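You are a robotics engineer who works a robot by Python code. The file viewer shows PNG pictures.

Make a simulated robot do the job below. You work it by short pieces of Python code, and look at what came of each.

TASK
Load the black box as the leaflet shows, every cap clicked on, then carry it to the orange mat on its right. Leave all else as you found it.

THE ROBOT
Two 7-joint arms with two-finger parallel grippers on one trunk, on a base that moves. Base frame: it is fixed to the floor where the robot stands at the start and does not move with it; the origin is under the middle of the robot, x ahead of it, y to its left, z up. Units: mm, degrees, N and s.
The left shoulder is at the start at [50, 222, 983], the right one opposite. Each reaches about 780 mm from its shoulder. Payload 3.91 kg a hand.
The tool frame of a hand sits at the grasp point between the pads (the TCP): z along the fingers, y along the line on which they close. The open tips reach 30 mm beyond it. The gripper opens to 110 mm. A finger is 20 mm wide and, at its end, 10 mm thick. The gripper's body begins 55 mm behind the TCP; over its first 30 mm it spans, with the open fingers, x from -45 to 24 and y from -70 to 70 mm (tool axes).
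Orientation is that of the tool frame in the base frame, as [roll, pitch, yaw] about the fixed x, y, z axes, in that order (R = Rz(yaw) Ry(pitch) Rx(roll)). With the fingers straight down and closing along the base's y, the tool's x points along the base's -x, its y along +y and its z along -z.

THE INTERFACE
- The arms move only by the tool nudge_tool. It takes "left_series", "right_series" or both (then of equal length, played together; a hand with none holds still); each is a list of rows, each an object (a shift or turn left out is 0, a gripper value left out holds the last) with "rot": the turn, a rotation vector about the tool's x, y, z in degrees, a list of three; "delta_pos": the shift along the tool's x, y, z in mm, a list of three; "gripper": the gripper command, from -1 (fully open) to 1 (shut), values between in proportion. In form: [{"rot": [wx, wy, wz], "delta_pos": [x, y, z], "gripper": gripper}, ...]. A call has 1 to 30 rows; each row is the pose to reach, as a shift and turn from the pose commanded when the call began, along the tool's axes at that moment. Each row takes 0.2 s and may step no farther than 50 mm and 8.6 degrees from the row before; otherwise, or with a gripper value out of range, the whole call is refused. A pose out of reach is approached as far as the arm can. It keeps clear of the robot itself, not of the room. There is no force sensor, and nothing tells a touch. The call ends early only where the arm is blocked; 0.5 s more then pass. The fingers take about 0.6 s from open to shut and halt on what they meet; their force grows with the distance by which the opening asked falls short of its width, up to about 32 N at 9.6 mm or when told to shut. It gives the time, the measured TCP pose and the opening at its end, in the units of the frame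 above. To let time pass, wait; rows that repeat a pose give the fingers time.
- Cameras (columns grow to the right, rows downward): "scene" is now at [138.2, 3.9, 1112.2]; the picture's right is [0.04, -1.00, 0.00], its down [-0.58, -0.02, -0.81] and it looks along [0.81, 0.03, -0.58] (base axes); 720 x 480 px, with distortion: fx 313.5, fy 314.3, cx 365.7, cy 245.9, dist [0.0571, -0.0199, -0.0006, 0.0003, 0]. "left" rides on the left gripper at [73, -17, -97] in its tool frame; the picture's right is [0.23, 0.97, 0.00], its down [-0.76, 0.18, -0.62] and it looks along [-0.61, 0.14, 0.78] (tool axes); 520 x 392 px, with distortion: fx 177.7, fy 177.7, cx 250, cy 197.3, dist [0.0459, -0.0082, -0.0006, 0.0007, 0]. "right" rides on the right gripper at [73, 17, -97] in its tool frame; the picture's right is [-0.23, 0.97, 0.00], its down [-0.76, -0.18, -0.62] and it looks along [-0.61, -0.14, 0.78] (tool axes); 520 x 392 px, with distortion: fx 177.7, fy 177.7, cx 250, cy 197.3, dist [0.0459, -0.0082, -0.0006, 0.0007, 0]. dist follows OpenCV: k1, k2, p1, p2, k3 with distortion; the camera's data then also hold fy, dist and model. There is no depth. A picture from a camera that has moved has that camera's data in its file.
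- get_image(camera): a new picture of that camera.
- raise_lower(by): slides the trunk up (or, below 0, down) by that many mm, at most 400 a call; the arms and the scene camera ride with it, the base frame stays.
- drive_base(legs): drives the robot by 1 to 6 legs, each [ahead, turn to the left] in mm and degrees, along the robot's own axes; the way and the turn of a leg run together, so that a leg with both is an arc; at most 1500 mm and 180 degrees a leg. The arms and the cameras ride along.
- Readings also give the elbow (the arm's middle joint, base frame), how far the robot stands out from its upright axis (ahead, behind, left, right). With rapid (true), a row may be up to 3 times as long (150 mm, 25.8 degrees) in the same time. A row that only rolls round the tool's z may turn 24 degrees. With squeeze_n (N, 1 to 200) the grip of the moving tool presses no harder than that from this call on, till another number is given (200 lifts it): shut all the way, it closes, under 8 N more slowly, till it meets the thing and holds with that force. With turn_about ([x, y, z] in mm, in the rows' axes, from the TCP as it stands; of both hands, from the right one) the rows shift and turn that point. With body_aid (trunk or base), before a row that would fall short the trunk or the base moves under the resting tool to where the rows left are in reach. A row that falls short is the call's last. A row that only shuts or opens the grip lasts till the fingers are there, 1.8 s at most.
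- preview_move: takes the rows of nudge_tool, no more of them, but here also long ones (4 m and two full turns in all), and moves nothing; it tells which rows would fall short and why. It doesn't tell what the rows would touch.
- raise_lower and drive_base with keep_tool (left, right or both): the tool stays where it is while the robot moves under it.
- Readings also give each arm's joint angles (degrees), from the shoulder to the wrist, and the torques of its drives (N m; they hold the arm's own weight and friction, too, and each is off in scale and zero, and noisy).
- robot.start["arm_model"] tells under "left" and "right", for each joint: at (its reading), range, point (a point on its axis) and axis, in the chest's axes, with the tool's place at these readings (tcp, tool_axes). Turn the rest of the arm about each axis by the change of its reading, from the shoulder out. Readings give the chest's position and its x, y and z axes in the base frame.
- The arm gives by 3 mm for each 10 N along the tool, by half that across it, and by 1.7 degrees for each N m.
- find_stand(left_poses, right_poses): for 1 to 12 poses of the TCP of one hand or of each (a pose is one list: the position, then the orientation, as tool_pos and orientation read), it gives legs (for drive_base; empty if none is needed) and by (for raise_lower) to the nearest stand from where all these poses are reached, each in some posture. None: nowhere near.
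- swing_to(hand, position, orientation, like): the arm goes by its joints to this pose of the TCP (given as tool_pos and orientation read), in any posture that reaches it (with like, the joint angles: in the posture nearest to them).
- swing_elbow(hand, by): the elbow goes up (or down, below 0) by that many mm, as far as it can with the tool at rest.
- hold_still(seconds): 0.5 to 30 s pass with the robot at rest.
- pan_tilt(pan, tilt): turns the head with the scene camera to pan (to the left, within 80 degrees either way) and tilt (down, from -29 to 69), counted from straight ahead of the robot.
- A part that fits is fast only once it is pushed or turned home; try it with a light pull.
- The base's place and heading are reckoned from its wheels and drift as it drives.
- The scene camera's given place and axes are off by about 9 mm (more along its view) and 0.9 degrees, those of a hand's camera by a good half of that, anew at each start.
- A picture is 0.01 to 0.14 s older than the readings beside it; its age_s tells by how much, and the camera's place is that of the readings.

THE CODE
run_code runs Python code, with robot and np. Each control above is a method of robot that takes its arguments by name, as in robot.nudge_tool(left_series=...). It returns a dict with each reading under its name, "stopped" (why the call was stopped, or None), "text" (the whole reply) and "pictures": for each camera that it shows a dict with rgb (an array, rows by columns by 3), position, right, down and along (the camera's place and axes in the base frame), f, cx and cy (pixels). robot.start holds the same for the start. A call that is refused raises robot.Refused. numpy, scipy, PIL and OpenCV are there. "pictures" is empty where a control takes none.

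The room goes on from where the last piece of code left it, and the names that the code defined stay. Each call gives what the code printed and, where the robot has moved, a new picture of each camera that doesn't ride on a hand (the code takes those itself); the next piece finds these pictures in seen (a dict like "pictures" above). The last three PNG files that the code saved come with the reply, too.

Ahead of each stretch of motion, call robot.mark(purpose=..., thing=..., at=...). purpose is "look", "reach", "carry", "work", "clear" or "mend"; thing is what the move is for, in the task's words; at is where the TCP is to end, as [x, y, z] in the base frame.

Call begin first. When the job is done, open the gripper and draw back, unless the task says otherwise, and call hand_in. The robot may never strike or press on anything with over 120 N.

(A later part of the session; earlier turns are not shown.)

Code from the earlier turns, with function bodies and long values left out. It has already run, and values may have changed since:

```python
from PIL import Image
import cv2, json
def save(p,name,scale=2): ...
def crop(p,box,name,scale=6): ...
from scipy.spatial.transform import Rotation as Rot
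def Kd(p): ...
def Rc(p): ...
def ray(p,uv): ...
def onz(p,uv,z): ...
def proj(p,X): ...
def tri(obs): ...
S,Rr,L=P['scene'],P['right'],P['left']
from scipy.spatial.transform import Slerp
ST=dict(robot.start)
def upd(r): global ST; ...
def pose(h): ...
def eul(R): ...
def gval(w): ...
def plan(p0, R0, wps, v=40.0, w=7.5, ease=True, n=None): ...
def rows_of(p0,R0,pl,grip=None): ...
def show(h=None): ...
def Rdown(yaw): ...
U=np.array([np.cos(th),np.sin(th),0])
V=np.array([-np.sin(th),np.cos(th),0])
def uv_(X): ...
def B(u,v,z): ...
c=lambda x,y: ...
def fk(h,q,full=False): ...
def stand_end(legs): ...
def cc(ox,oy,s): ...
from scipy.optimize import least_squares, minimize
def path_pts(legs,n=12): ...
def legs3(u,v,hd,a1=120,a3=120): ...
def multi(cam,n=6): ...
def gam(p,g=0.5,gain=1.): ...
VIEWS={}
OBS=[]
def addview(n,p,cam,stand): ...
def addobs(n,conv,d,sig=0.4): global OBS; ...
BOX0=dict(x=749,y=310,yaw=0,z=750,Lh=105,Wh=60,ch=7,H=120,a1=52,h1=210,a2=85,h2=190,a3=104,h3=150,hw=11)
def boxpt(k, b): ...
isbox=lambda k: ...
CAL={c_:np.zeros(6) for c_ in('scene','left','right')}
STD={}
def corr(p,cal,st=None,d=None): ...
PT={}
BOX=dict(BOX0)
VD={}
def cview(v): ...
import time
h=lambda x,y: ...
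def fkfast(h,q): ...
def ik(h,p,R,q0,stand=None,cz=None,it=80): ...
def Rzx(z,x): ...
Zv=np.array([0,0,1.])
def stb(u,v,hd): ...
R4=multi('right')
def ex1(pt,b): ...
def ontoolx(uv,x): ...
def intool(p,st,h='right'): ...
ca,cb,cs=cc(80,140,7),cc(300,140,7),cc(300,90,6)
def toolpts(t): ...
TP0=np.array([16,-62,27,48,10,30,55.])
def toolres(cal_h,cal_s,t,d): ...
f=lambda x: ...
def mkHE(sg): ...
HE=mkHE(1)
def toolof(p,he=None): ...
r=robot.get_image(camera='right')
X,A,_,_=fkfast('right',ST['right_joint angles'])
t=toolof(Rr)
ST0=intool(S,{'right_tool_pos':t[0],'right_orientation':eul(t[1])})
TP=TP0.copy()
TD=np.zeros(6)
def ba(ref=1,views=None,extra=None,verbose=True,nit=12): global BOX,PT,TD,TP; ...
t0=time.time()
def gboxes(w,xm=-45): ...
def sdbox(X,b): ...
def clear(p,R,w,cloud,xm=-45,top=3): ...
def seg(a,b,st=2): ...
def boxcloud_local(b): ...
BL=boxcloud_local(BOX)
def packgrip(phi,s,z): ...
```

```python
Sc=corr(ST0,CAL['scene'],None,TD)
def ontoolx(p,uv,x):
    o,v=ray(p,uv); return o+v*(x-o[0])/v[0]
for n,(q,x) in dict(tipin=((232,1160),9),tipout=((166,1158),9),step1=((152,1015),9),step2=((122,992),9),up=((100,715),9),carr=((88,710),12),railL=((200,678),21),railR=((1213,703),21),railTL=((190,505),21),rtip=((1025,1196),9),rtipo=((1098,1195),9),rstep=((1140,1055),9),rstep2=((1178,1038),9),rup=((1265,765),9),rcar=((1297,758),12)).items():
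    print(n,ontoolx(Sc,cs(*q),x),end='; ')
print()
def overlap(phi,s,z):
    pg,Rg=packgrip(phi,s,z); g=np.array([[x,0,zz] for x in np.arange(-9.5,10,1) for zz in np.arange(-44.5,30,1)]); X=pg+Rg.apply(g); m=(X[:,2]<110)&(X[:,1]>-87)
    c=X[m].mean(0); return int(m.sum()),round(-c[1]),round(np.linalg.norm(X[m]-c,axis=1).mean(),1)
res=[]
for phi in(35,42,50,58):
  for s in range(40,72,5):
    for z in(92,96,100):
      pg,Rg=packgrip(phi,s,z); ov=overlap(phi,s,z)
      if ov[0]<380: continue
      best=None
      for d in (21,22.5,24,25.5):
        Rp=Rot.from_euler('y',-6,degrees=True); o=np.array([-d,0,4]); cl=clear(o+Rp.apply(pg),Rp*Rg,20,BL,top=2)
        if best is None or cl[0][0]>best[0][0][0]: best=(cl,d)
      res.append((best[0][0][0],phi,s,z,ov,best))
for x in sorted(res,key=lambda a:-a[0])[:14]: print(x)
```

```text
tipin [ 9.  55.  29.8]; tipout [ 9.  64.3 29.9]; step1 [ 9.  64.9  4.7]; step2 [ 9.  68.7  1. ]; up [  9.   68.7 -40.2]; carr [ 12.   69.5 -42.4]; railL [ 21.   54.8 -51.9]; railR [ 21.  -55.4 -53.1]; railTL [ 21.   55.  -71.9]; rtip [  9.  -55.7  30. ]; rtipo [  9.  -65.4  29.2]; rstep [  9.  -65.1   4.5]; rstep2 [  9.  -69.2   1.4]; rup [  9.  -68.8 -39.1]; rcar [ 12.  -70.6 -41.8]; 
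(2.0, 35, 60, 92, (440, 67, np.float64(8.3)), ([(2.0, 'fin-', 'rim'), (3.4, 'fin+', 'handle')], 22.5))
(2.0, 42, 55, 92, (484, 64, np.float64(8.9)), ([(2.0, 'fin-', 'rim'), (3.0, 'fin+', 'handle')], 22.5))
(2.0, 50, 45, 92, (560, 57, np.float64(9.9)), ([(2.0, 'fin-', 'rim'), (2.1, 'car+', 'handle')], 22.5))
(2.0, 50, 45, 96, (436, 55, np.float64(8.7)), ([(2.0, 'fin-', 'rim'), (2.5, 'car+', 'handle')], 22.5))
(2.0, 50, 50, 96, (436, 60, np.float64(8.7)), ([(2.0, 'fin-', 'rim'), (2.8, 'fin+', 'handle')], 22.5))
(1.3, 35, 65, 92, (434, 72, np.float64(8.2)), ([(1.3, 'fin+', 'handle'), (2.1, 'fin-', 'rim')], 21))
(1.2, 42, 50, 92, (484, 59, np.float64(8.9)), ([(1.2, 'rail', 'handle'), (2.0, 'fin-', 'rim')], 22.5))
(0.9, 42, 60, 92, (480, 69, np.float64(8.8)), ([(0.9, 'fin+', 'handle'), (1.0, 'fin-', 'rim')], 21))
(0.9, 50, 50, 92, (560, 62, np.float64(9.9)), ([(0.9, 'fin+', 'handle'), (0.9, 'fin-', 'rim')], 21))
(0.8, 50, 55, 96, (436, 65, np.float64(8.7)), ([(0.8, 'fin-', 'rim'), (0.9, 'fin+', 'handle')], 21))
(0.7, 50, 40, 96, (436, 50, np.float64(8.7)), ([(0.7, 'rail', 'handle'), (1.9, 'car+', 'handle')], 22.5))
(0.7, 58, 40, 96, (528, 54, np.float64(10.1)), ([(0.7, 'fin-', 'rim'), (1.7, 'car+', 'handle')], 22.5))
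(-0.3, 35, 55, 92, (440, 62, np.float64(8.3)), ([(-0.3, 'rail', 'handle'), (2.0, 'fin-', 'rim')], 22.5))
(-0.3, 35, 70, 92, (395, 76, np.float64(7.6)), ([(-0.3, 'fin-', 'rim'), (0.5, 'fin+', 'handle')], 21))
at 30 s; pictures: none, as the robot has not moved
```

```python
_gb=gboxes
def gboxes(w,xm=-45):
    b=_gb(w,xm)
    for s,sg in((1,'+'),(-1,'-')):
        f=lambda a,c:(min(s*a,s*c),max(s*a,s*c))
        b['tip'+sg]=np.array([(-10,10),f(w/2,w/2+10),(3,30)]); b['fin'+sg]=np.array([(-10,10),f(w/2,w/2+14),(-42,3)]); b['car'+sg]=np.array([(-12,12),f(w/2,w/2+15.5),(-54,-42)])
    b['rail'][2,1]=-52.5
    return b
def packframe():
    Rr_=(PT['pkTRn']+PT['pkTRf'])/2; Ll=(PT['pkTLn']+PT['pkTLf'])/2; y=Ll-Rr_; y[2]=0; y/=np.linalg.norm(y)
    R=Rot.from_matrix(np.array([np.cross(y,Zv),y,Zv]).T); return (Rr_+Ll)/2-[0,0,112],R,np.linalg.norm(Ll-Rr_)
PG=packgrip(48,49,94)
o,Rp,Lp=packframe(); print(o,eul(Rp),Lp)
pg=o+Rp.apply(PG[0]); Rg=Rp*PG[1]; pre=pg-Rg.apply([0,0,70])+[0,0,15]
qg=ik('right',pg,Rg,[60,35,100,60,-10,-75,90]); qp=ik('right',pre,Rg,qg[0]); print(qg,qp,uv_(pre),uv_(pg))
robot.mark(purpose='reach',thing='cold pack',at=[float(x) for x in pg])
r=upd(robot.swing_to(hand='right',position=[float(x) for x in pre],orientation=[float(x) for x in eul(Rg)],like=[float(x) for x in qp[0]])); show('right'); print(ST['chest position'])
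R5=multi('right'); save(R5,'a.png'); S5=multi('scene',3); crop(S5,(400,60,680,270),'b.png',5); print(toolof(R5)[0],pre)
```

```text
[1131.2 -112.7  752.9] [  0.    0.  -21.7] 177.40555872285606
(array([ 54.2,  36.6,  90.2,  46. ,  -7.4, -72.2, 100.2]), np.float64(2.0107638716765966e-13), np.float64(42.77296992684872), array([ 766.1, -317.8, 1028.2])) (array([ 62.8,  32.6,  92.3,  67.8, -16.2, -89.1,  94.6]), np.float64(1.748059168481698e-13), np.float64(25.912889201080887), array([ 753.8, -287. , 1050.5])) [1085.1  230.2  928.8] [1083.1  282.2  867. ]
right [1085.8 -227.8  928.8] [179.7 -48.   68.6] w 110.0 q [ 62.8  32.5  92.3  67.8 -16.3 -88.9  94.5] elb [ 753.9 -286.6 1050.6]
[322.8, -494.3, 1161.2]
[1086.3 -229.   927.8] [1085.7 -227.3  928.8]
at 41 s; pictures: scene, a.png, b.png
```

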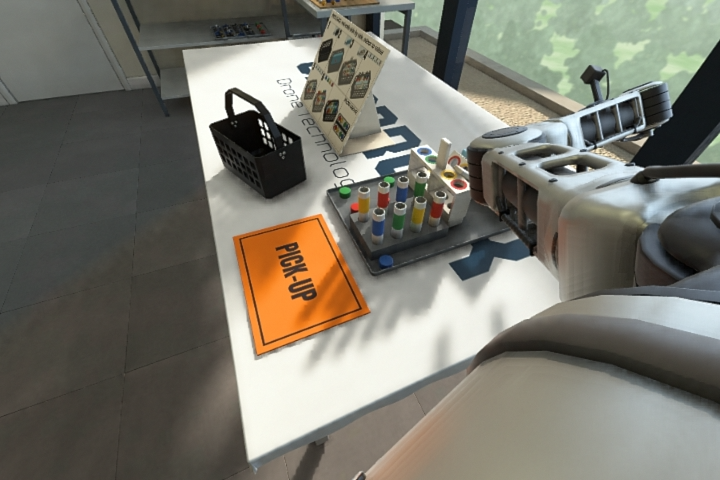

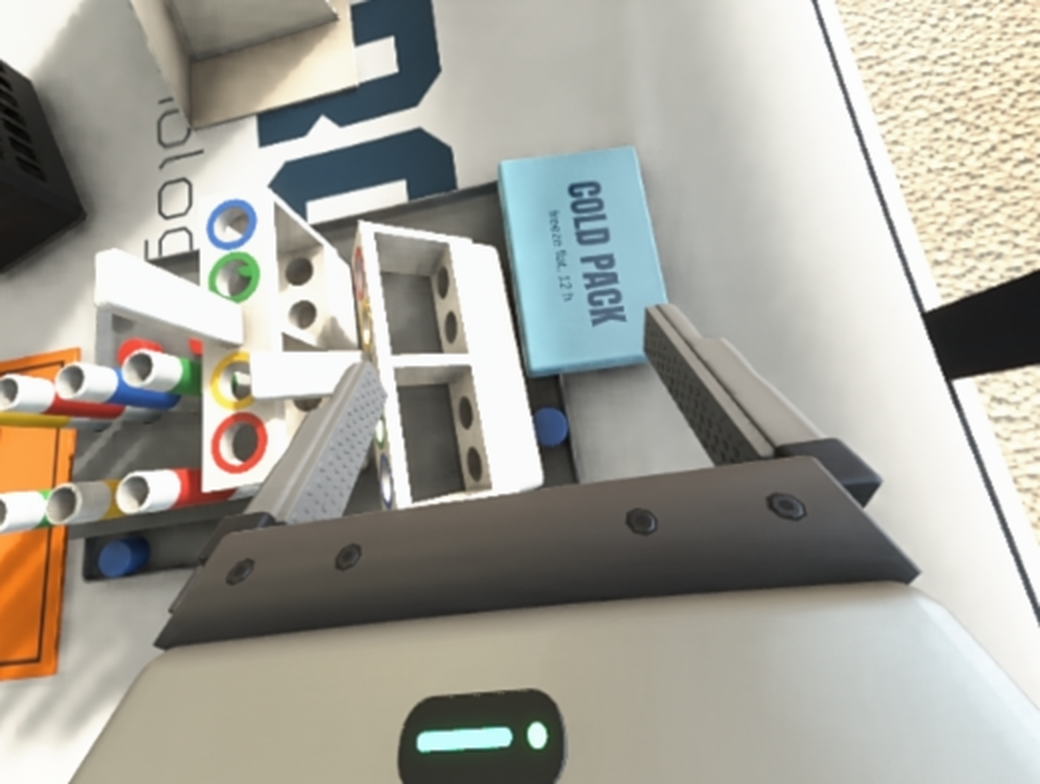

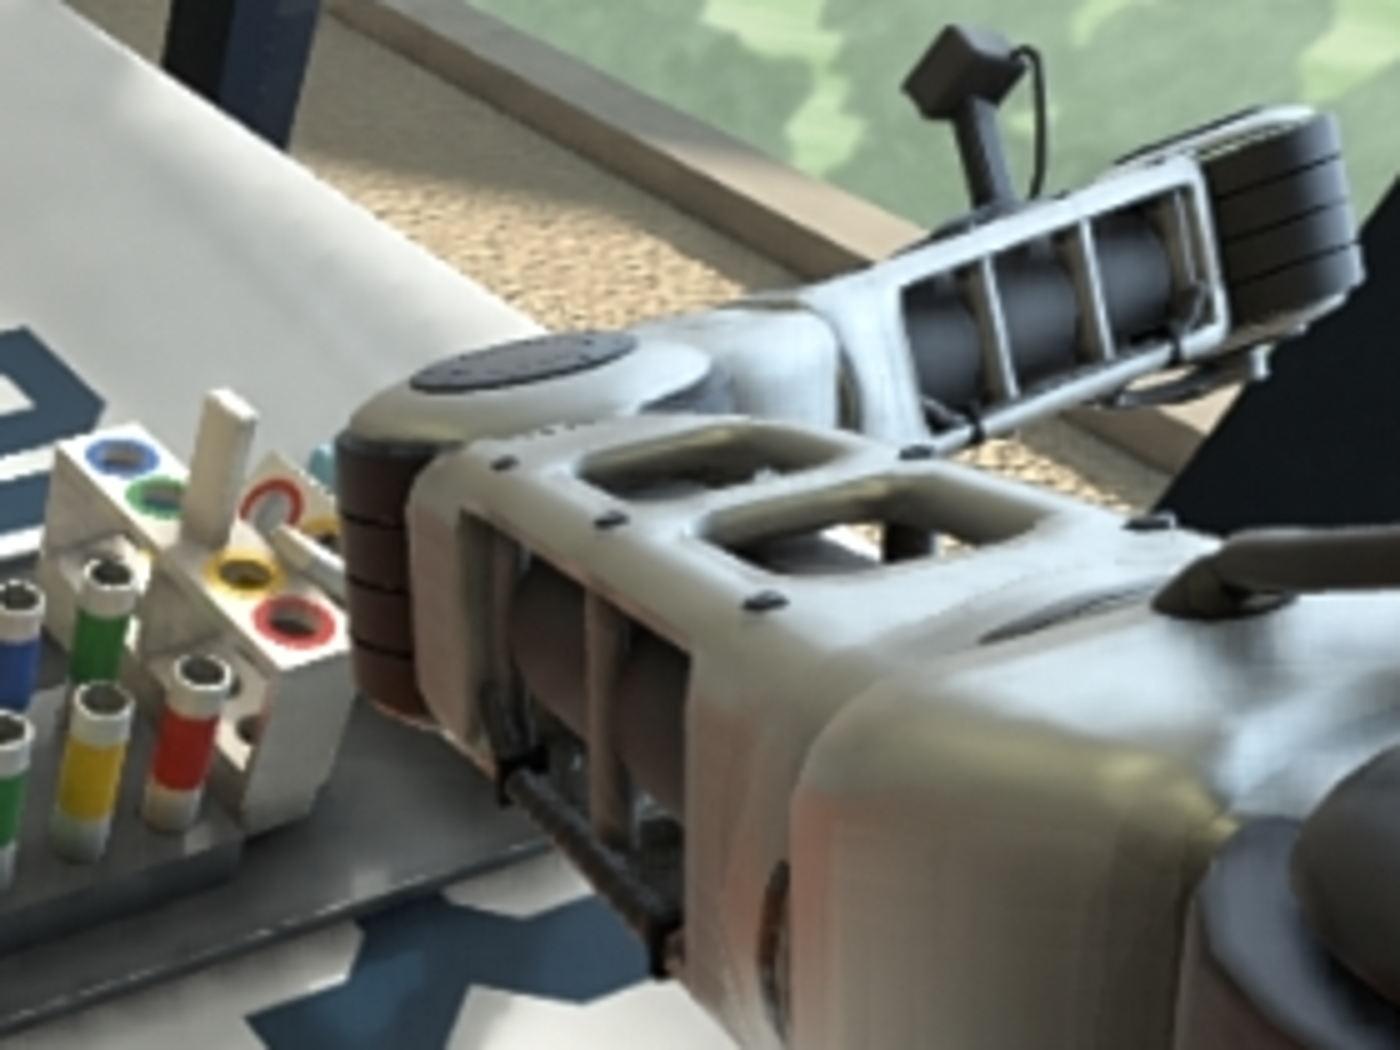

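```python
crop(R5,(235,60,345,230),'a.png',8)
crop(R5,(85,85,295,270),'b.png',7)
crop(R5,(0,110,140,310),'c.png',6)
r5=corr(R5,CAL['right']); print(uv_(r5['position']))
for n,q,z in [('a',(501,163),784),('b',(635,147),769),('c',(532,372),784),('d',(645,362),769)]:
    print(n,uv_(onz(r5,h(*q),z)))
```

```text
[1100.4  210.9 1047. ]
a [1086.8  450.6  784. ]
b [1196.7  450.8  769. ]
c [1091.4  271.7  784. ]
d [1176.4  270.7  769. ]
at 41 s; pictures: a.png, b.png, c.png
```

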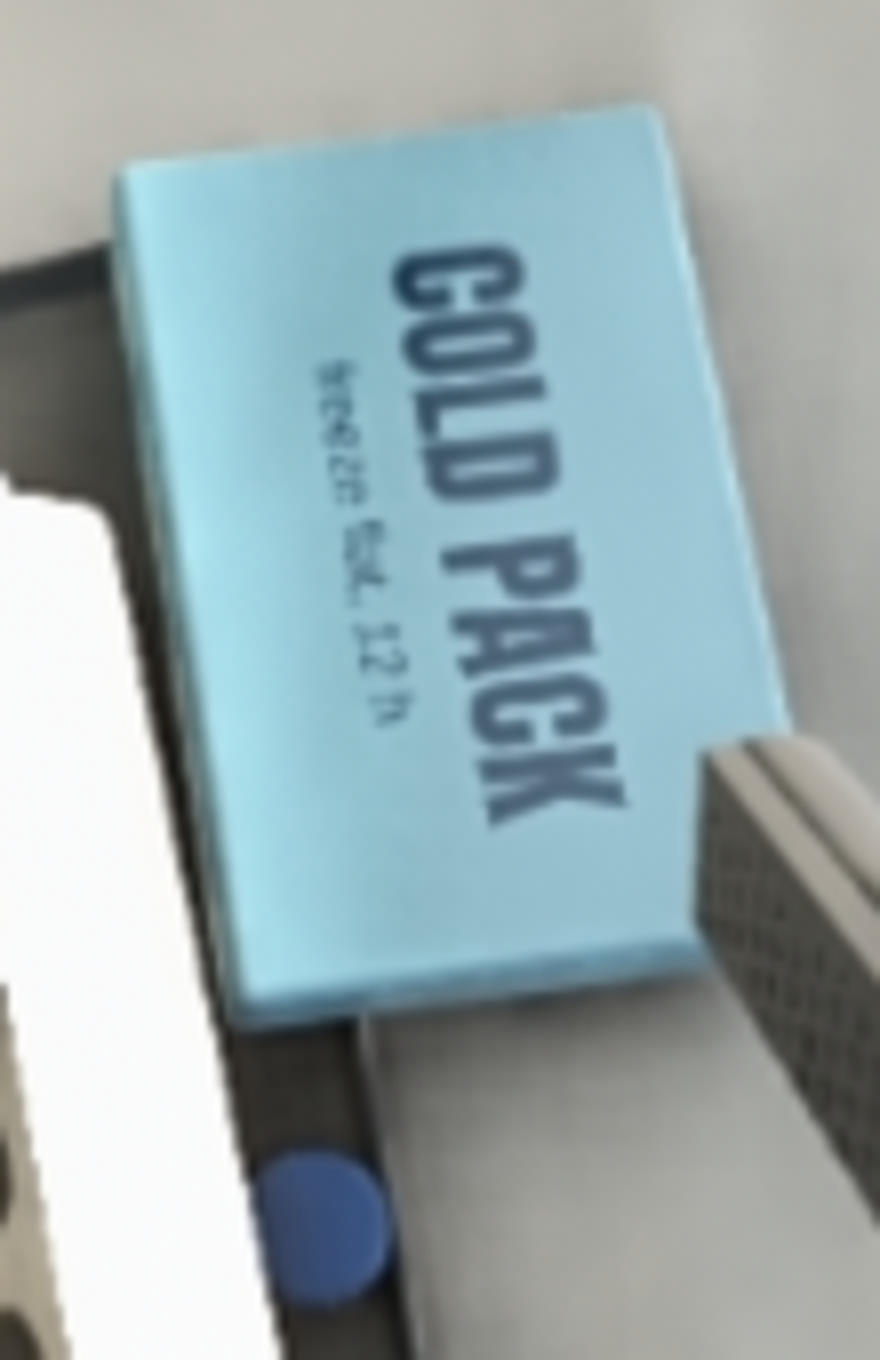

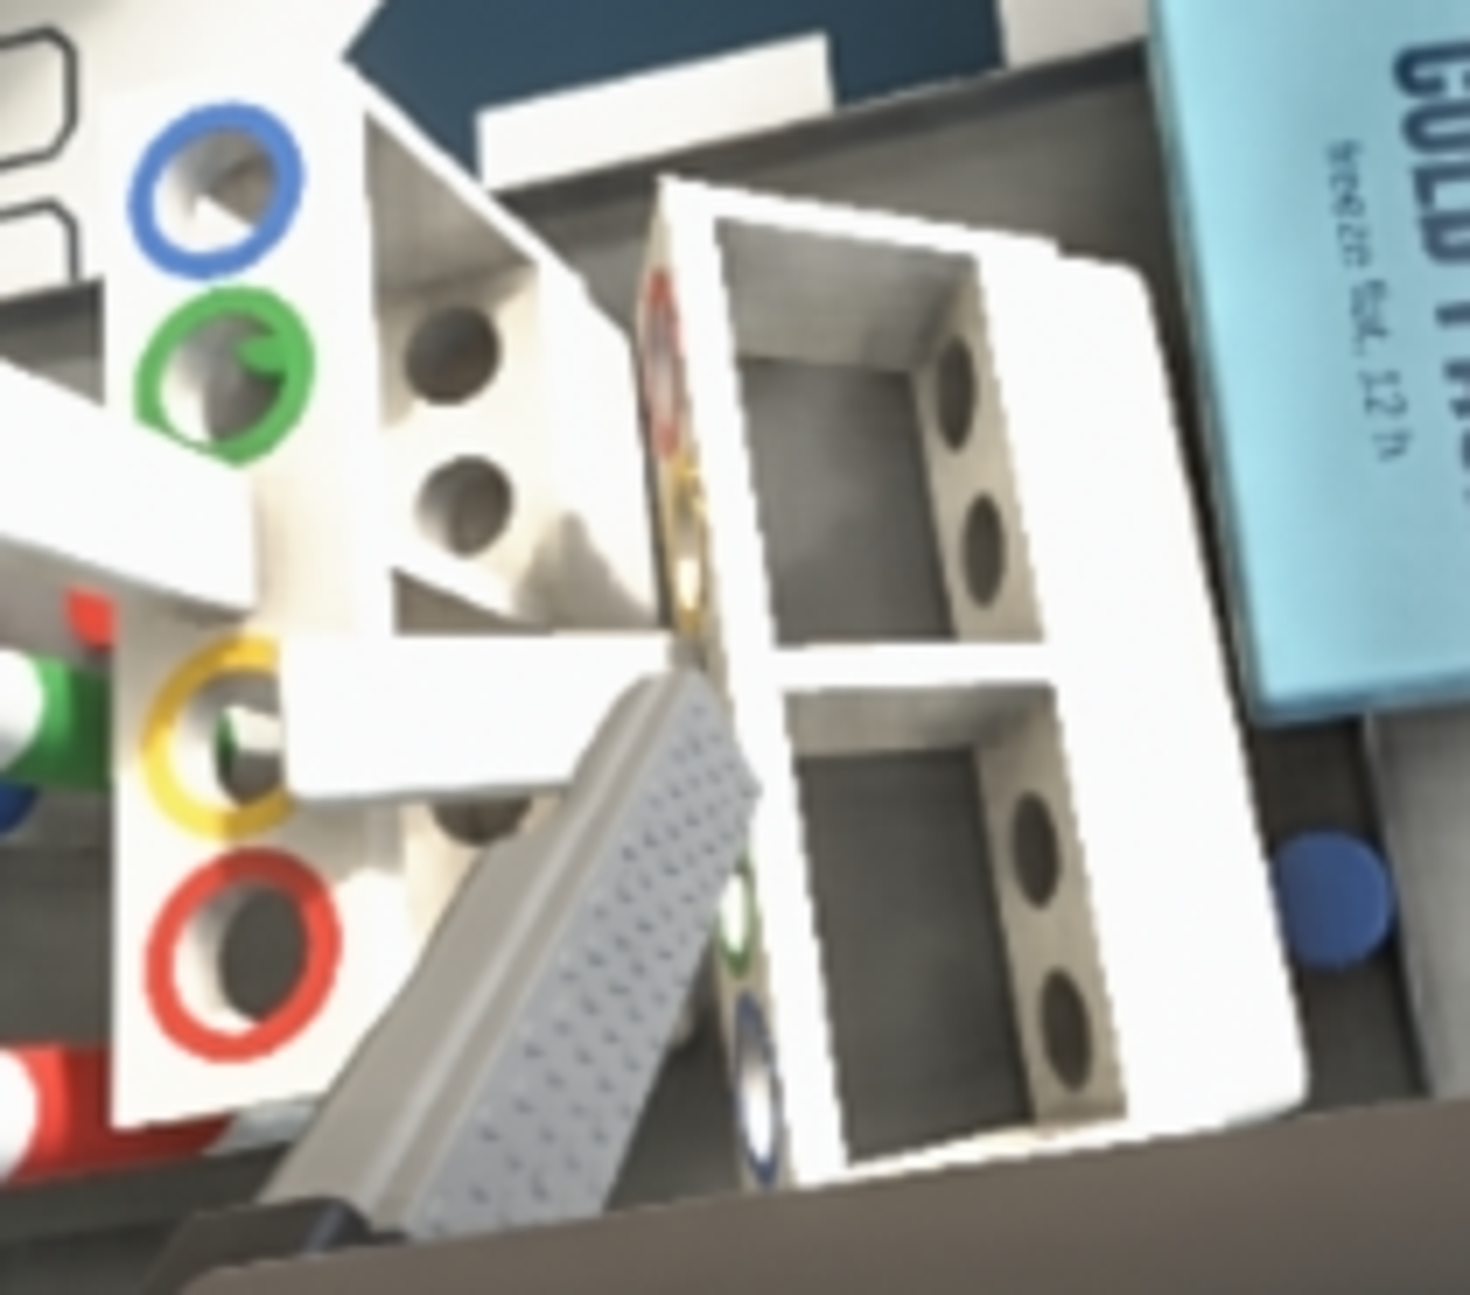

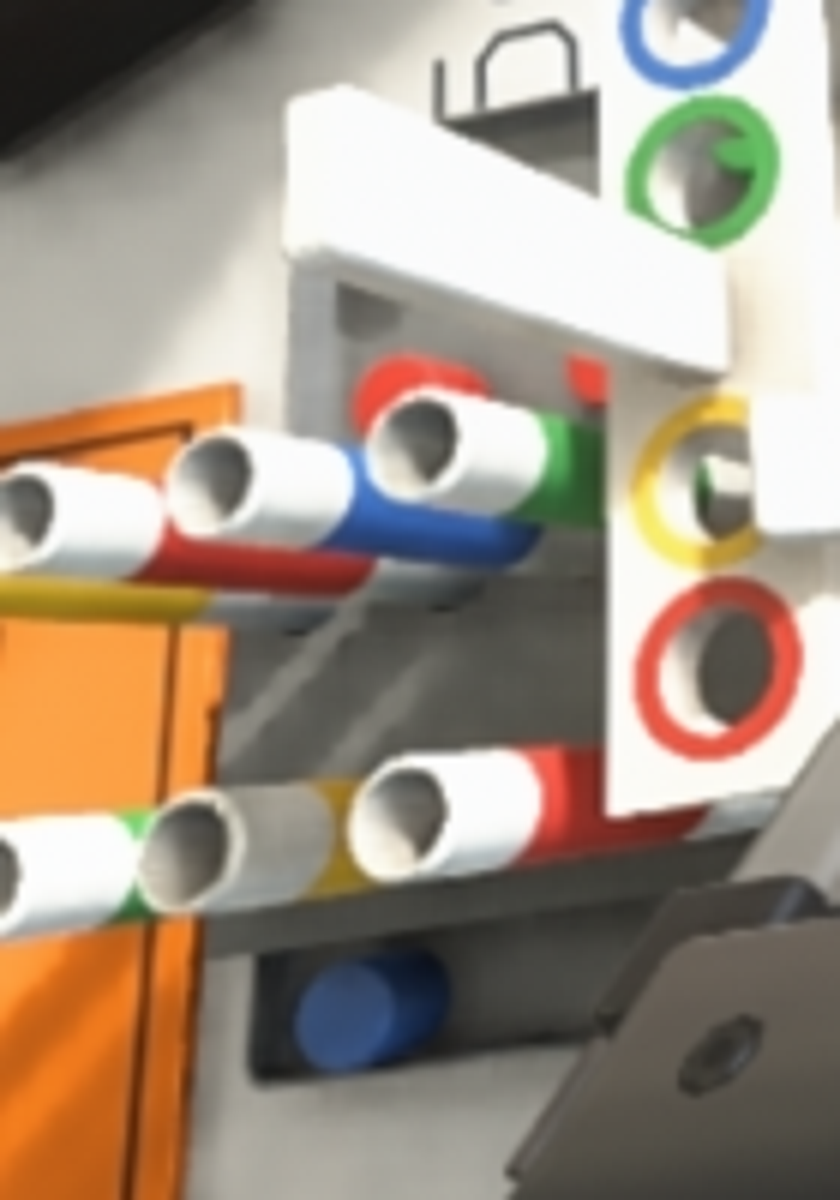

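```python
from scipy.ndimage import map_coordinates, gaussian_filter
def edgepts(img,a,b,n=12,half=3.0,sign=0):
    a=np.array(a,float);b=np.array(b,float); d=(b-a)/np.linalg.norm(b-a); nr=np.array([-d[1],d[0]]); out=[]; t=np.arange(-half,half+.01,.1)
    for s in np.linspace(0,1,n):
        c=a+s*(b-a); pr=np.mean([map_coordinates(img,[(c+d*k)[1]+t*nr[1],(c+d*k)[0]+t*nr[0]],order=3,mode='nearest') for k in(-1,0,1)],0)
        g=np.gradient(pr); g=np.abs(g) if sign==0 else g*sign; i=int(np.argmax(g)); m=(np.abs(t-t[i])<1.2); w=np.clip(g[m]-0.3*g[i],0,None)
        out.append(c+nr*(t[m]@w/w.sum()))
    return np.array(out)
f5=R5['rgbf']; teal=(f5[...,2]+f5[...,1])/2-f5[...,0]; lum=f5.mean(2)
A=cc(235,60,8)
e_near=edgepts(teal,A(112,200),A(225,980)); e_far=edgepts(teal,A(665,130),A(785,710)); e_end=edgepts(teal,A(150,160),A(630,104)); e_nb=edgepts(teal,A(390,1012),A(680,978),half=2)
r5=corr(R5,CAL['right'])
for zn,zf in((782,767),(779,765),(786,768)):
    a_=np.array([uv_(onz(r5,q,zn)) for q in e_near]); b_=np.array([uv_(onz(r5,q,zf)) for q in e_far]); print(zn,zf,a_[[0,5,-1],:2].ravel(),b_[[0,5,-1],:2].ravel())
print(np.array([uv_(onz(r5,q,z)) for q,z in zip(e_end,np.linspace(783,769,12))])[[0,5,-1]].ravel())
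print(np.array([uv_(onz(r5,q,z)) for q,z in zip(e_nb,np.linspace(762,754,12))])[[0,5,-1]].ravel())
print('rim out',uv_(onz(r5,A(375,1040),760)),uv_(onz(r5,A(415,1350),760)),'cap',uv_(onz(r5,A(322,1228),765.3)))
Bc=cc(85,85,7)
print('rack1',[uv_(onz(r5,Bc(*q),857.5)) for q in((216,190),(225,375),(243,955))],[uv_(PT[k]) for k in('r1B','r1G','r1R')])
print('rack2 bottom edge',uv_(onz(r5,Bc(1145,290),790)),uv_(onz(r5,Bc(1305,1075),790)))
# tray rim height from the earlier pictures
s4,r4,s3,r3=cview('S4'),cview('R4'),cview('S3'),cview('R3')
print('tray FR',tri([(s4,cc(320,110,6.5)(1413,695)),(r4,cc(100,85,8)(66,322))]))
print('tray NR',tri([(s4,cc(320,110,6.5)(340,1055)),(r4,cc(100,85,8)(1302,368)),(s3,cc(425,115,7)(1160,1228)),(r3,cc(45,15,6)(280,55))]))
print('tray NL',tri([(s4,cc(320,110,6.5)(48,525)),(s3,cc(425,115,7)(73,1085)),(r3,cc(45,15,6)(1042,592))]))
print('pack BL',uv_(tri([(s3,cc(425,115,7)(125,358)),(dict(position=PT['pkTLn']+[0,0,100],right=[1,0,0],down=[0,-1,0],along=[0,0,-1],f=100,cx=0,cy=0,dist=np.zeros(5)),(0,0))])[0]))
```

```text
782 767 [1084.4  446.6 1086.8  366.7 1089.4  278.2] [1197.3  447.4 1199.3  387.3 1201.   319.4]
779 765 [1084.2  449.3 1086.7  368.5 1089.3  278.9] [1198.   449.1 1200.   388.6 1201.7  320.2]
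786 768 [1084.6  443.  1087.   364.4 1089.6  277.2] [1197.   446.6 1198.9  386.7 1200.6  319.1]
[1092.3  452.4  783.  1137.4  452.1  776.6 1191.1  452.7  769. ]
[1118.7  272.7  762.  1145.   272.5  758.4 1176.5  273.5  754. ]
rim out [1115.1  267.   760. ] [1114.4  205.   760. ] cap [1099.7  230.2  765.3]
rack1 [array([912. , 379.1, 857.5]), array([913.8, 341.9, 857.5]), array([918.8, 236.2, 857.5])] [array([912.4, 379.3, 857.4]), array([913.8, 340.8, 857.3]), array([918.8, 234.9, 857.3])]
rack2 bottom edge [1075.8  369.   790. ] [1089.9  194.4  790. ]
tray FR (array([1081. , -301.4,  764.6]), [0.11676965250893709, 0.11676965250903054])
tray NR (array([ 684.4, -141. ,  760.5]), [2.4254890949575536, 2.2449011575266695, 0.9959209024389156, 0.9907248672474718])
tray NL (array([794.2, 131.7, 756.7]), [0.7558403400157006, 1.323404562859549, 1.7020993037888734])
pack BL [1066.8  441.2  753.3]
at 41 s; pictures: none, as the robot has not moved
```

```python
addview('R5',R5,'right',2)
addobs('R5',Bc,dict(r1B=(216,190),r1G=(225,375),r1R=(243,955),r1nR=(113,1130),r1lB=(452,355),r1lG=(465,505)),0.5)
addobs('R5',cc(0,110,6),dict(tG1=(415,443),tB1=(212,482),tR2=(398,818),tY2=(185,850),cB1=(345,1015),post1=(312,170)),0.5)
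ba(ref=2,extra=ex1)
r5=cview('R5'); s5=corr(S5,CAL['scene'])
for k in('r1B','r1G','r1Y','r1R','r1lB','r1lG','r1nL','r1nR','r1fL','r1fR','post1','cB1'): print(k,uv_(PT[k]))
zf=752.; ztop=PT['r1B'][2]-zf; zlow=(PT['r1lB'][2]+PT['r1lG'][2])/2-zf; zpost=PT['post1'][2]-zf; print(ztop,zlow,zpost)
# rack frame: y towards the red end, x across, z up
RK=dict(R=(0,72,ztop),Y=(0,33.7,ztop),G=(0,-33.7,ztop),B=(0,-72,ztop),lR=(0,72,zlow),lY=(0,33.7,zlow),lG=(0,-33.7,zlow),lB=(0,-72,zlow),cfR=(23,97,ztop),cfB=(23,-97,ztop),cnR=(-23,97,ztop),post=(0,0,zpost),pa=(4.5,13,zpost),pb=(4.5,-13,zpost))
ob=[(r5,Bc(*v),k) for k,v in dict(lR=(955,390),lY=(983,548),lG=(1036,850),lB=(1066,1028),R=(660,365),B=(757,1090),G=(737,905),cfR=(663,178),pa=(283,635),pb=(290,795)).items()]+[(s5,cc(400,60,5)(*v),k) for k,v in dict(R=(272,505),cfR=(272,448)).items()]
def rres(x):
    R=Rot.from_rotvec(x[3:]); r=[(proj(p,R.apply(RK[k])+x[:3])[0]-uv) for p,uv,k in ob]
    return np.r_[np.ravel(r),[(R.apply([-23,s*90,0])+x[:3])[2]-zf for s in(1,-1)]]
R_=Rot.from_euler('z',-23.8,degrees=True)*Rot.from_euler('y',-50,degrees=True)
s=least_squares(rres,np.r_[B(1070,270,770),R_.as_rotvec()]); print(s.fun); oR2=s.x[:3]; RR2=Rot.from_rotvec(s.x[3:]); print(uv_(oR2),eul(RR2))
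for k in('post','cfR','cnR','cfB'): print(k,uv_(RR2.apply(RK[k])+oR2))
print('post base',uv_(RR2.apply([0,0,ztop])+oR2),'pivot',uv_(RR2.apply([-23,0,0])+oR2))
crop(S5,(435,125,485,185),'a.png',16)
```

```text
cost 201.93156146618955 n 510 it 3
{'scene': [1.34, 3.71, -4.31, 0.26, 0.63, -1.03], 'right': [-3.66, -3.89, 1.3, 0.23, 0.89, -0.64]} {0: array([-11.3,  18.4,   1.3]), 1: array([-6.2, 19.1,  1. ])} tool [ 21.2 -61.1  25.3  46.    9.2  29.9  55. ]
sd [0.85, 0.86, 1.17, 0.08, 0.11, 0.09, 0.22, 0.39, 0.72, 0.09, 0.08, 0.06]
{'x': 729.1, 'y': 318.7, 'yaw': 1.2, 'z': 749.1, 'Lh': 107.3, 'Wh': 64.9, 'ch': 7.6, 'H': 120.9, 'a1': 51.4, 'h1': 206.8, 'a2': 78.4, 'h2': 191.9, 'a3': 104.1, 'h3': 147.7, 'hw': 8.0}
bad [('R3', 'blkNL', array([-2.6,  0.2])), ('S1', 'g_nRn', array([-0.4,  2. ])), ('S1', 'h1Ln', array([-2.2,  1.6])), ('S2', 'g_nRn', array([-1. ,  1.1])), ('S2', 'h1Ln', array([ 2.1, -0. ])), ('S3', 'g_nLe', array([0.7, 1.7])), ('S4', 'g_nRn', array([2.1, 2.3])), ('S4', 'g_nRe', array([1.3, 1.2]))]
r1B [912.1 379.4 857.3]
r1G [913.9 341.4 857.4]
r1Y [917.  273.4 857.2]
r1R [918.8 235.5 857.3]
r1lB [911.7 379.7 795.8]
r1lG [914.1 342.  795.9]
r1nL [887.6 403.6 856.7]
r1nR [895.6 210.2 857.1]
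r1fL [932.8 406.3 857.1]
r1fR [940.8 210.2 857.3]
post1 [915.6 307.9 922.2]
cB1 [719.  163.9 765.7]
105.33602024541051 43.83296132429223 170.2033614276919
[ 0.9 -0.4  0.8  0.1  0.6  0.1  0.8  1.   0.6 -0.3 -0.1  0.7 -0.8 -2.9 -0.6 -0.9 -1.   1.1 -0.6  0.6  0.   1.5  0.1  0.  -0.7 -0.5]
[1074.6  281.7  770.3] [ -0.1 -55.  -19.3]
post [935.6 271.  867.9]
cfR [994.2 372.8 849.4]
cnR [967.9 370.8 811.7]
cfB [1009.2  179.4  849.6]
post base [988.6 275.1 830.7] pivot [1061.5  280.7  751.4]
at 41 s; pictures: a.png
```

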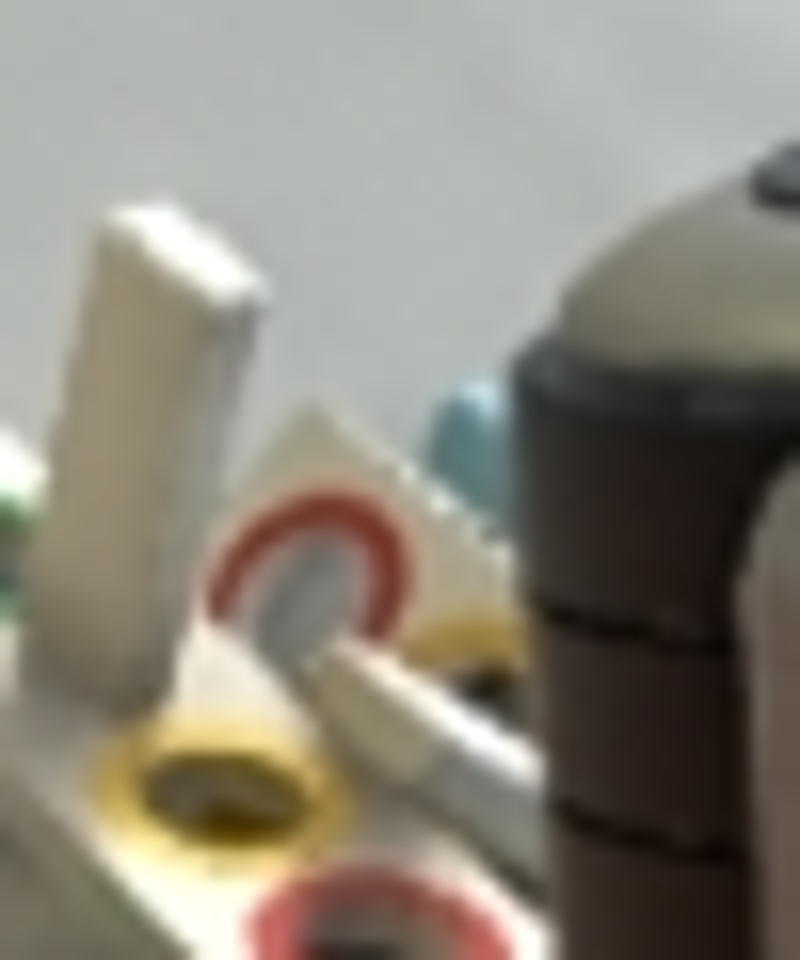

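```python
def boxsurf(lo,hi,st=5):
    ax=[np.linspace(a,b,max(2,int((b-a)/st)+1)) for a,b in zip(lo,hi)]; G=np.stack(np.meshgrid(*ax,indexing='ij'),-1).reshape(-1,3)
    m=((np.abs(G-np.array(lo))<1e-6)|(np.abs(G-np.array(hi))<1e-6)).any(1); return G[m]
def cyl(c,r,z0,z1,st=4):
    an=np.linspace(0,2*np.pi,24,endpoint=False); return np.array([[c[0]+r*np.cos(a),c[1]+r*np.sin(a),z] for a in an for z in np.linspace(z0,z1,int((z1-z0)/st)+2)])
RACKB=[np.array([(-23,23),(-97,97),(0,105.3)],float),np.array([(-4.5,4.5),(-14,14),(105,170.2)],float)]
RACKC=np.vstack([boxsurf(b[:,0],b[:,1],4) for b in RACKB])
RT=Rot.from_euler('z',-23.8,degrees=True)   # table axes
def uvb(X): X=np.atleast_2d(X); return X[:,:1]*U+X[:,1:2]*V+X[:,2:]*Zv
o1=(PT['r1B']+PT['r1R']+PT['r1G']+PT['r1Y'])/4; o1[2]=zf; d=PT['r1B']-PT['r1R']; R1=Rot.from_euler('z',np.degrees(np.arctan2(d[1],d[0]))-90,degrees=True); print(uv_(o1),eul(R1))
TUBES=['tY1','tR1','tB1','tG1','tB2','tG2','tY2','tR2']
rim=np.vstack([seg(a,b,4) for z in(755,761.5) for a,b in(((1114,150,z),(1112,450,z)),((1114,160,z),(684,147,z)),((684,147,z),(678,440,z)),((678,440,z),(1112,450,z)))])
CL=dict(rack1=R1.apply(RACKC)+o1,tubes=np.vstack([cyl(PT[k],12,785,863) for k in TUBES]),rim=uvb(rim),block=uvb(boxsurf((689,186,752),(885,312,784),6)),
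        pack=uvb(boxsurf((1087,272,762),(1201,452,783),6)),capB2=cyl(B(1099.7,230.2,0),14.5,752,766),capY=np.vstack([cyl(B(975,405,0),14.5,752,766),cyl(B(1027,388,0),14.5,752,766)]),
        table=uvb(np.array([[u,v,749.] for u in range(800,1300,10) for v in range(-80,400,10)])))
def rackclear(o,R,cl,top=2):
    return sorted((round(float(min(sdbox(R.inv().apply(X-o),b).min() for b in RACKB)),1),n) for n,X in cl.items())[:top]
def endgrip(psi,y,z):
    c,s_=np.cos(np.radians(psi)),np.sin(np.radians(psi)); R=Rzx([0,c,-s_],[0,s_,c]); return np.array([0,y,z])-R.apply([0,0,30]),R
EG=endgrip(38,-66,82)
pg=oR2+RR2.apply(EG[0]); Rg=RR2*EG[1]; print(uv_(pg),eul(Rg))
for back in(0,20,40,60):
    print(back,clear(pg-Rg.apply([0,0,back]),Rg,68,dict(CL,rack2=RR2.apply(RACKC)+oR2),top=4))
# the rack's path
RP=[]
piv0=uv_(RR2.apply([-23,0,0])+oR2)
for th_,up,vp,zp,yw in[(55,piv0[0],piv0[1],piv0[2],4.5),(54,1062,274,759,4.5),(45,1040,262,759,4),(35,1017,259,759,3.5),(25,997,258,759,3),(12,975,258,759,3),(0,957,258,758,3),(0,957,258,752,3)]:
    R=RT*Rot.from_euler('z',yw,degrees=True)*Rot.from_euler('y',-th_,degrees=True); o=B(up,vp,zp)-R.apply([-23,0,0]); RP.append((o,R))
    p=o+R.apply(EG[0]); Rh=R*EG[1]
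    print(th_,rackclear(o,R,{k:v for k,v in CL.items() if k!='table'},3),clear(p,Rh,46,CL,top=2),ik('right',p,Rh,ST['right_joint angles'])[:3])
```

```text
[915.4 307.4 752. ] [  0.    0.  -21.2]
[999.5 186.  828. ] [113.4 -26.8 117. ]
0 [(11.0, 'fin+', 'rack2'), (11.0, 'fin-', 'rack2'), (11.0, 'tip+', 'rack2'), (11.0, 'tip-', 'rack2')]
20 [(11.0, 'tip+', 'rack2'), (11.0, 'tip-', 'rack2'), (13.7, 'fin+', 'rack2'), (13.7, 'fin-', 'rack2')]
40 [(11.1, 'tip+', 'rack2'), (11.1, 'tip-', 'rack2'), (30.3, 'fin+', 'rack2'), (30.3, 'fin-', 'rack2')]
60 [(23.9, 'tip+', 'rack2'), (23.9, 'tip-', 'rack2'), (36.6, 'tip-', 'rim'), (48.0, 'tip-', 'rack1')]
55 [(0.2, 'capY'), (1.3, 'rack1'), (2.2, 'pack')] [(30.3, 'rail', 'table'), (35.6, 'fin-', 'rack1')] (array([ 29.8,  -5.4,  87.1,  95.9,  29.8, -48.2,  51.5]), np.float64(8.60050053536535e-14), np.float64(17.57474915619817))
54 [(5.9, 'pack'), (8.8, 'capY'), (10.4, 'rack1')] [(39.2, 'rail', 'table'), (40.7, 'fin-', 'rack1')] (array([ 30.7,  -5.3,  88.2,  98.3,  28.3, -51.4,  52.9]), np.float64(2.535930431549523e-13), np.float64(17.65513694729184))
45 [(7.2, 'rim'), (15.2, 'capY'), (17.3, 'pack')] [(34.0, 'tip-', 'rack1'), (40.6, 'fin-', 'rack1')] (array([ 34.8,  -5.6,  91. , 103.4,  21.5, -61.4,  61.3]), np.float64(2.2397632306076587e-13), np.float64(17.386634477132))
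35 [(4.9, 'rim'), (14.4, 'rack1'), (17.1, 'capY')] [(24.3, 'tip-', 'rack1'), (38.6, 'fin-', 'rack1')] (array([ 37.7,  -4.1,  91.5, 105.6,  15.7, -70.4,  70.9]), np.float64(1.447685334780339e-13), np.float64(18.931496147807888))
25 [(4.5, 'rim'), (11.2, 'rack1'), (18.8, 'capY')] [(18.9, 'tip-', 'rack1'), (37.6, 'fin-', 'rack1')] (array([ 39.9,  -1.2,  91.8, 105.4,  11.8, -78.7,  79.3]), np.float64(3.263753162312599e-13), np.float64(21.759406641672786))
12 [(5.2, 'rim'), (12.5, 'rack1'), (18.8, 'capY')] [(16.3, 'tip-', 'rack1'), (36.6, 'fin-', 'rack1')] (array([ 43.1,   4.2,  93.7, 101.9,   8.2, -88.8,  87.3]), np.float64(1.3074447435029347e-13), np.float64(26.188941999251725))
0 [(5.7, 'rim'), (15.7, 'rack1'), (28.0, 'capY')] [(15.7, 'tip-', 'rack1'), (36.3, 'fin-', 'rack1')] (array([ 48.6,  10.1,  98.6,  96.2,   2.7, -96.4,  90.3]), np.float64(2.9077833911896644e-13), np.float64(18.599721649571933))
0 [(5.7, 'rim'), (15.7, 'rack1'), (28.0, 'capY')] [(15.7, 'tip-', 'rack1'), (35.6, 'fin-', 'rack1')] (array([ 46.1,   9.7,  97.5,  95.4,   5.2, -95.5,  92. ]), np.float64(4.107943539651056e-13), np.float64(19.511259550762645))
at 41 s; pictures: none, as the robot has not moved
```

```python
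CMD={'right':(pre.copy(),Rp*PG[1])}
def armclear(q,cloud,h='right'):
    x,y,hd=ST['robot x, y, heading']; Z=Rot.from_euler('z',hd,degrees=True).as_matrix(); _,_,pts,_=fkfast(h,q); pts=pts@Z.T+[x,y,ST['chest position'][2]]
    out=1e9
    for X in cloud.values():
        for a,b,rad in((pts[1],pts[3],65),(pts[3],pts[5],55)):
            d=b-a; t=np.clip((X-a)@d/(d@d),0,1); out=min(out,np.linalg.norm(X-a-t[:,None]*d,axis=1).min()-rad)
    return out
def go(wps,grip=None,cloud=None,do=True,v=40.,w=7.5,need=2.0,h='right',held=None,wcheck=None,tail=0,ease=True,xm=-45,**kw):
    p0,R0=CMD[h]; pl=plan(p0,R0,wps,v,w,ease); pl+=[pl[-1]]*tail
    if cloud:
        worst=[];q=ST[h+'_joint angles'];am=1e9;mm=1e9
        fine=plan(p0,R0,wps,8,3,False)
        for i,(p,R,s) in enumerate(fine):
            g=grip(s) if callable(grip) else grip
            wd=wcheck if wcheck else (g if g else ST[h+'_width'])
            c=clear(p,R,wd,cloud,xm,top=1)[0]
            if s<0.5 and not wcheck: c=min(c,clear(p,R,ST[h+'_width'],cloud,xm,top=1)[0])
            worst.append((*c,round(s,2)))
            if held: worst.append((*held(p,R,cloud),round(s,2)))
        for p,R,s in pl:
            q,e,m,_=ik(h,p,R,q,it=14); am=min(am,armclear(q,cloud,h)); mm=min(mm,m)
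        worst.sort(key=lambda a:a[0]); print('clear',worst[0],'arm',round(am),'jm',round(mm))
        if worst[0][0]<need: print('NOT RUN'); return None
    assert len(pl)<=30,len(pl)
    rows=rows_of(p0,R0,pl,grip); t=robot.preview_move(**{h+'_series':rows})['text']
    if 'every row is in reach' not in t:
        print(t)
        if not kw.get('body_aid'): print('NOT RUN'); return None
    if not do: print('rows',len(rows),t); return None
    r=upd(robot.nudge_tool(**{h+'_series':rows},**kw)); CMD[h]=(pl[-1][0],pl[-1][1])
    pm,Rm=pose(h); print('err',pm-CMD[h][0],round(np.degrees((Rm*CMD[h][1].inv()).magnitude()),1),'w',ST[h+'_width'],'q',np.array(ST[h+'_joint angles']),'cz',ST['chest position'][2])
    if r.get('stopped') or 'short' in r['text']: print(r['text']); 
    if r.get('stopped'): CMD[h]=(pm,Rm)
    return r
def mark(purpose,thing,at): robot.mark(purpose=purpose,thing=thing,at=[round(float(x),1) for x in at])
C2=dict(CL,rack2=RR2.apply(RACKC)+oR2)
pr=pg-Rg.apply([0,0,50]); Rm_=Slerp([0,1],Rot.concatenate([CMD['right'][1],Rg]))(0.55)
mark('mend','far rack',pg)
r=go([(B(1040,140,900),Rm_),(pr,Rg)],grip=68,cloud=C2,need=12,v=30,w=6)
if r: R6=multi('right'); save(R6,'a.png'); print(ST['right_elbow'])
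```

```text
clear (12.2, 'tip-', 'rack2', 1.81) arm 109 jm 12
err [ 0.4  0.7 -0.8] 0.3 w 68.0 q [ 41.9 -10.7 102.  107.8  28.7 -60.5  38.5] cz 1161.3
[539.2, -274.9, 937.4]
at 44 s; pictures: scene, a.png
```

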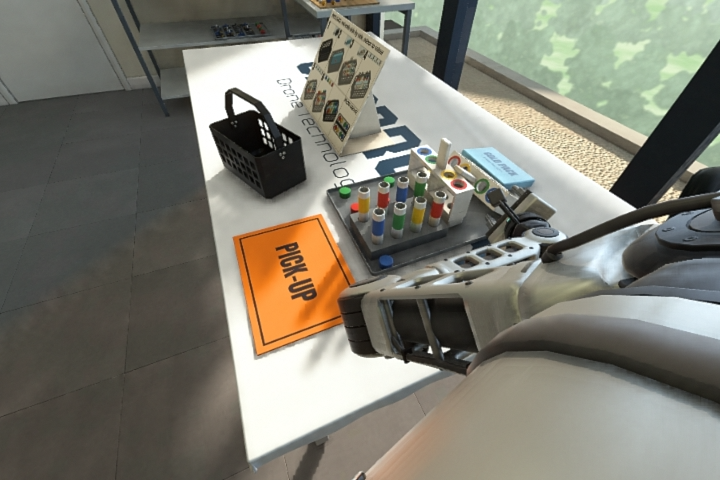

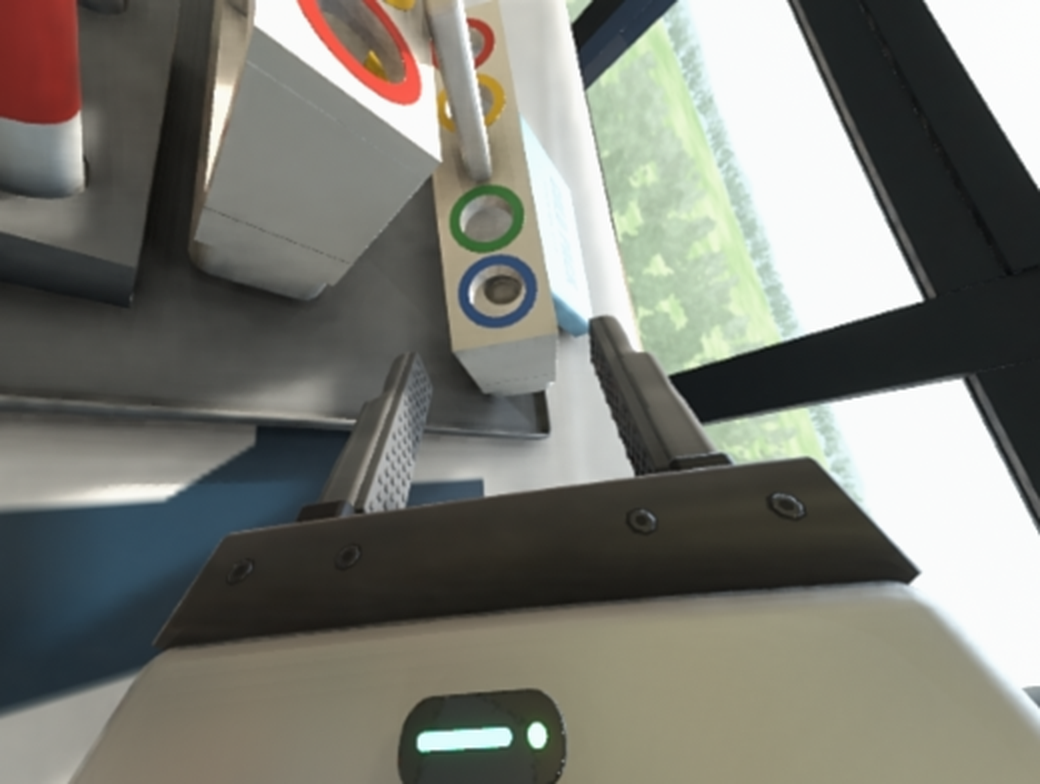

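```python
def fused(p,usecmd=True,h='right'):
    st=p['ST']; ps=[toolof(p),(np.array(st[h+'_tool_pos']),Rot.from_euler('xyz',st[h+'_orientation'],degrees=True))]
    X,A,_,_=fkfast(h,st[h+'_joint angles']); Ca=np.array(st['chest axes']).T
    if usecmd: ps+=[p.get('CMD',CMD[h])]*2
    return np.mean([a[0] for a in ps],0),Rot.concatenate([a[1] for a in ps]).mean()
def camat(tp,tR):
    q=corr(HE,CAL['right']); R=tR.as_matrix()@Rc(q); q.update(position=tp+tR.apply(q['position']),right=R[:,0],down=R[:,1],along=R[:,2]); return q
def nomat(p,tp,tR):
    q=dict(p); R=tR.as_matrix()@Rc(HE); q.update(position=tp+tR.apply(HE['position']),right=R[:,0],down=R[:,1],along=R[:,2]); return q
def hand(n=4,usecmd=True):
    p=multi('right',n); p['CMD']=CMD['right']; p['T']=fused(p,usecmd); p['cam']=camat(*p['T']); return p
def overlay(p,cam,lines,name,box=None,scale=3,g=None):
    img=p['rgb'] if g is None else gam(p,*g)
    box=box or (0,0,img.shape[1],img.shape[0]); im=Image.fromarray(img).crop(box); im=np.array(im.resize((int(im.width*scale),int(im.height*scale)),Image.BICUBIC))
    for i,Lx in enumerate(lines):
        col=(255,0,255)
        if isinstance(Lx,tuple): Lx,col=Lx
        Lx=np.atleast_2d(Lx); Xc=(Lx-cam['position'])@Rc(cam)
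        if (Xc[:,2]<10).any() or (np.hypot(Xc[:,0],Xc[:,1])/Xc[:,2]).max()>2.1: continue
        q=((proj(cam,Lx)+.5-box[:2])*scale-.5)*16
        if len(q)==1: cv2.circle(im,tuple(int(x) for x in q[0]),48,col,1,cv2.LINE_AA,4)
        else: cv2.polylines(im,[q.astype(np.int32)],False,col,1,cv2.LINE_AA,4)
    Image.fromarray(im).save(name)
def circ(c,r,R=None):
    an=np.linspace(0,2*np.pi,41); X=np.c_[r*np.cos(an),r*np.sin(an),0*an]; return (R.apply(X) if R is not None else X)+c
def poly(*ps): return np.vstack([seg(a,b,6) for a,b in zip(ps[:-1],ps[1:])])
def racklines(o,R):
    L_=[poly((23,97,ztop),(23,-97,ztop),(-23,-97,ztop),(-23,97,ztop),(23,97,ztop))]+[circ(RK[k],17) for k in 'RYGB']+[poly((sx*23,sy*97,ztop),(sx*23,sy*97,0)) for sx in(1,-1) for sy in(1,-1)]+[poly((4.5,14,zpost),(4.5,-14,zpost),(-4.5,-14,zpost),(-4.5,14,zpost),(4.5,14,zpost))]
    return [R.apply(l)+o for l in L_]
R6=hand(); print(R6['T'][0]-CMD['right'][0],toolof(R6)[0]-CMD['right'][0])
overlay(R6,R6['cam'],racklines(oR2,RR2)+racklines(o1,R1),'a.png',(60,0,380,260),4.5)
```

```text
[ 0.6  0.5 -0.2] [ 1.9  1.1 -0. ]
at 44 s; pictures: a.png
```

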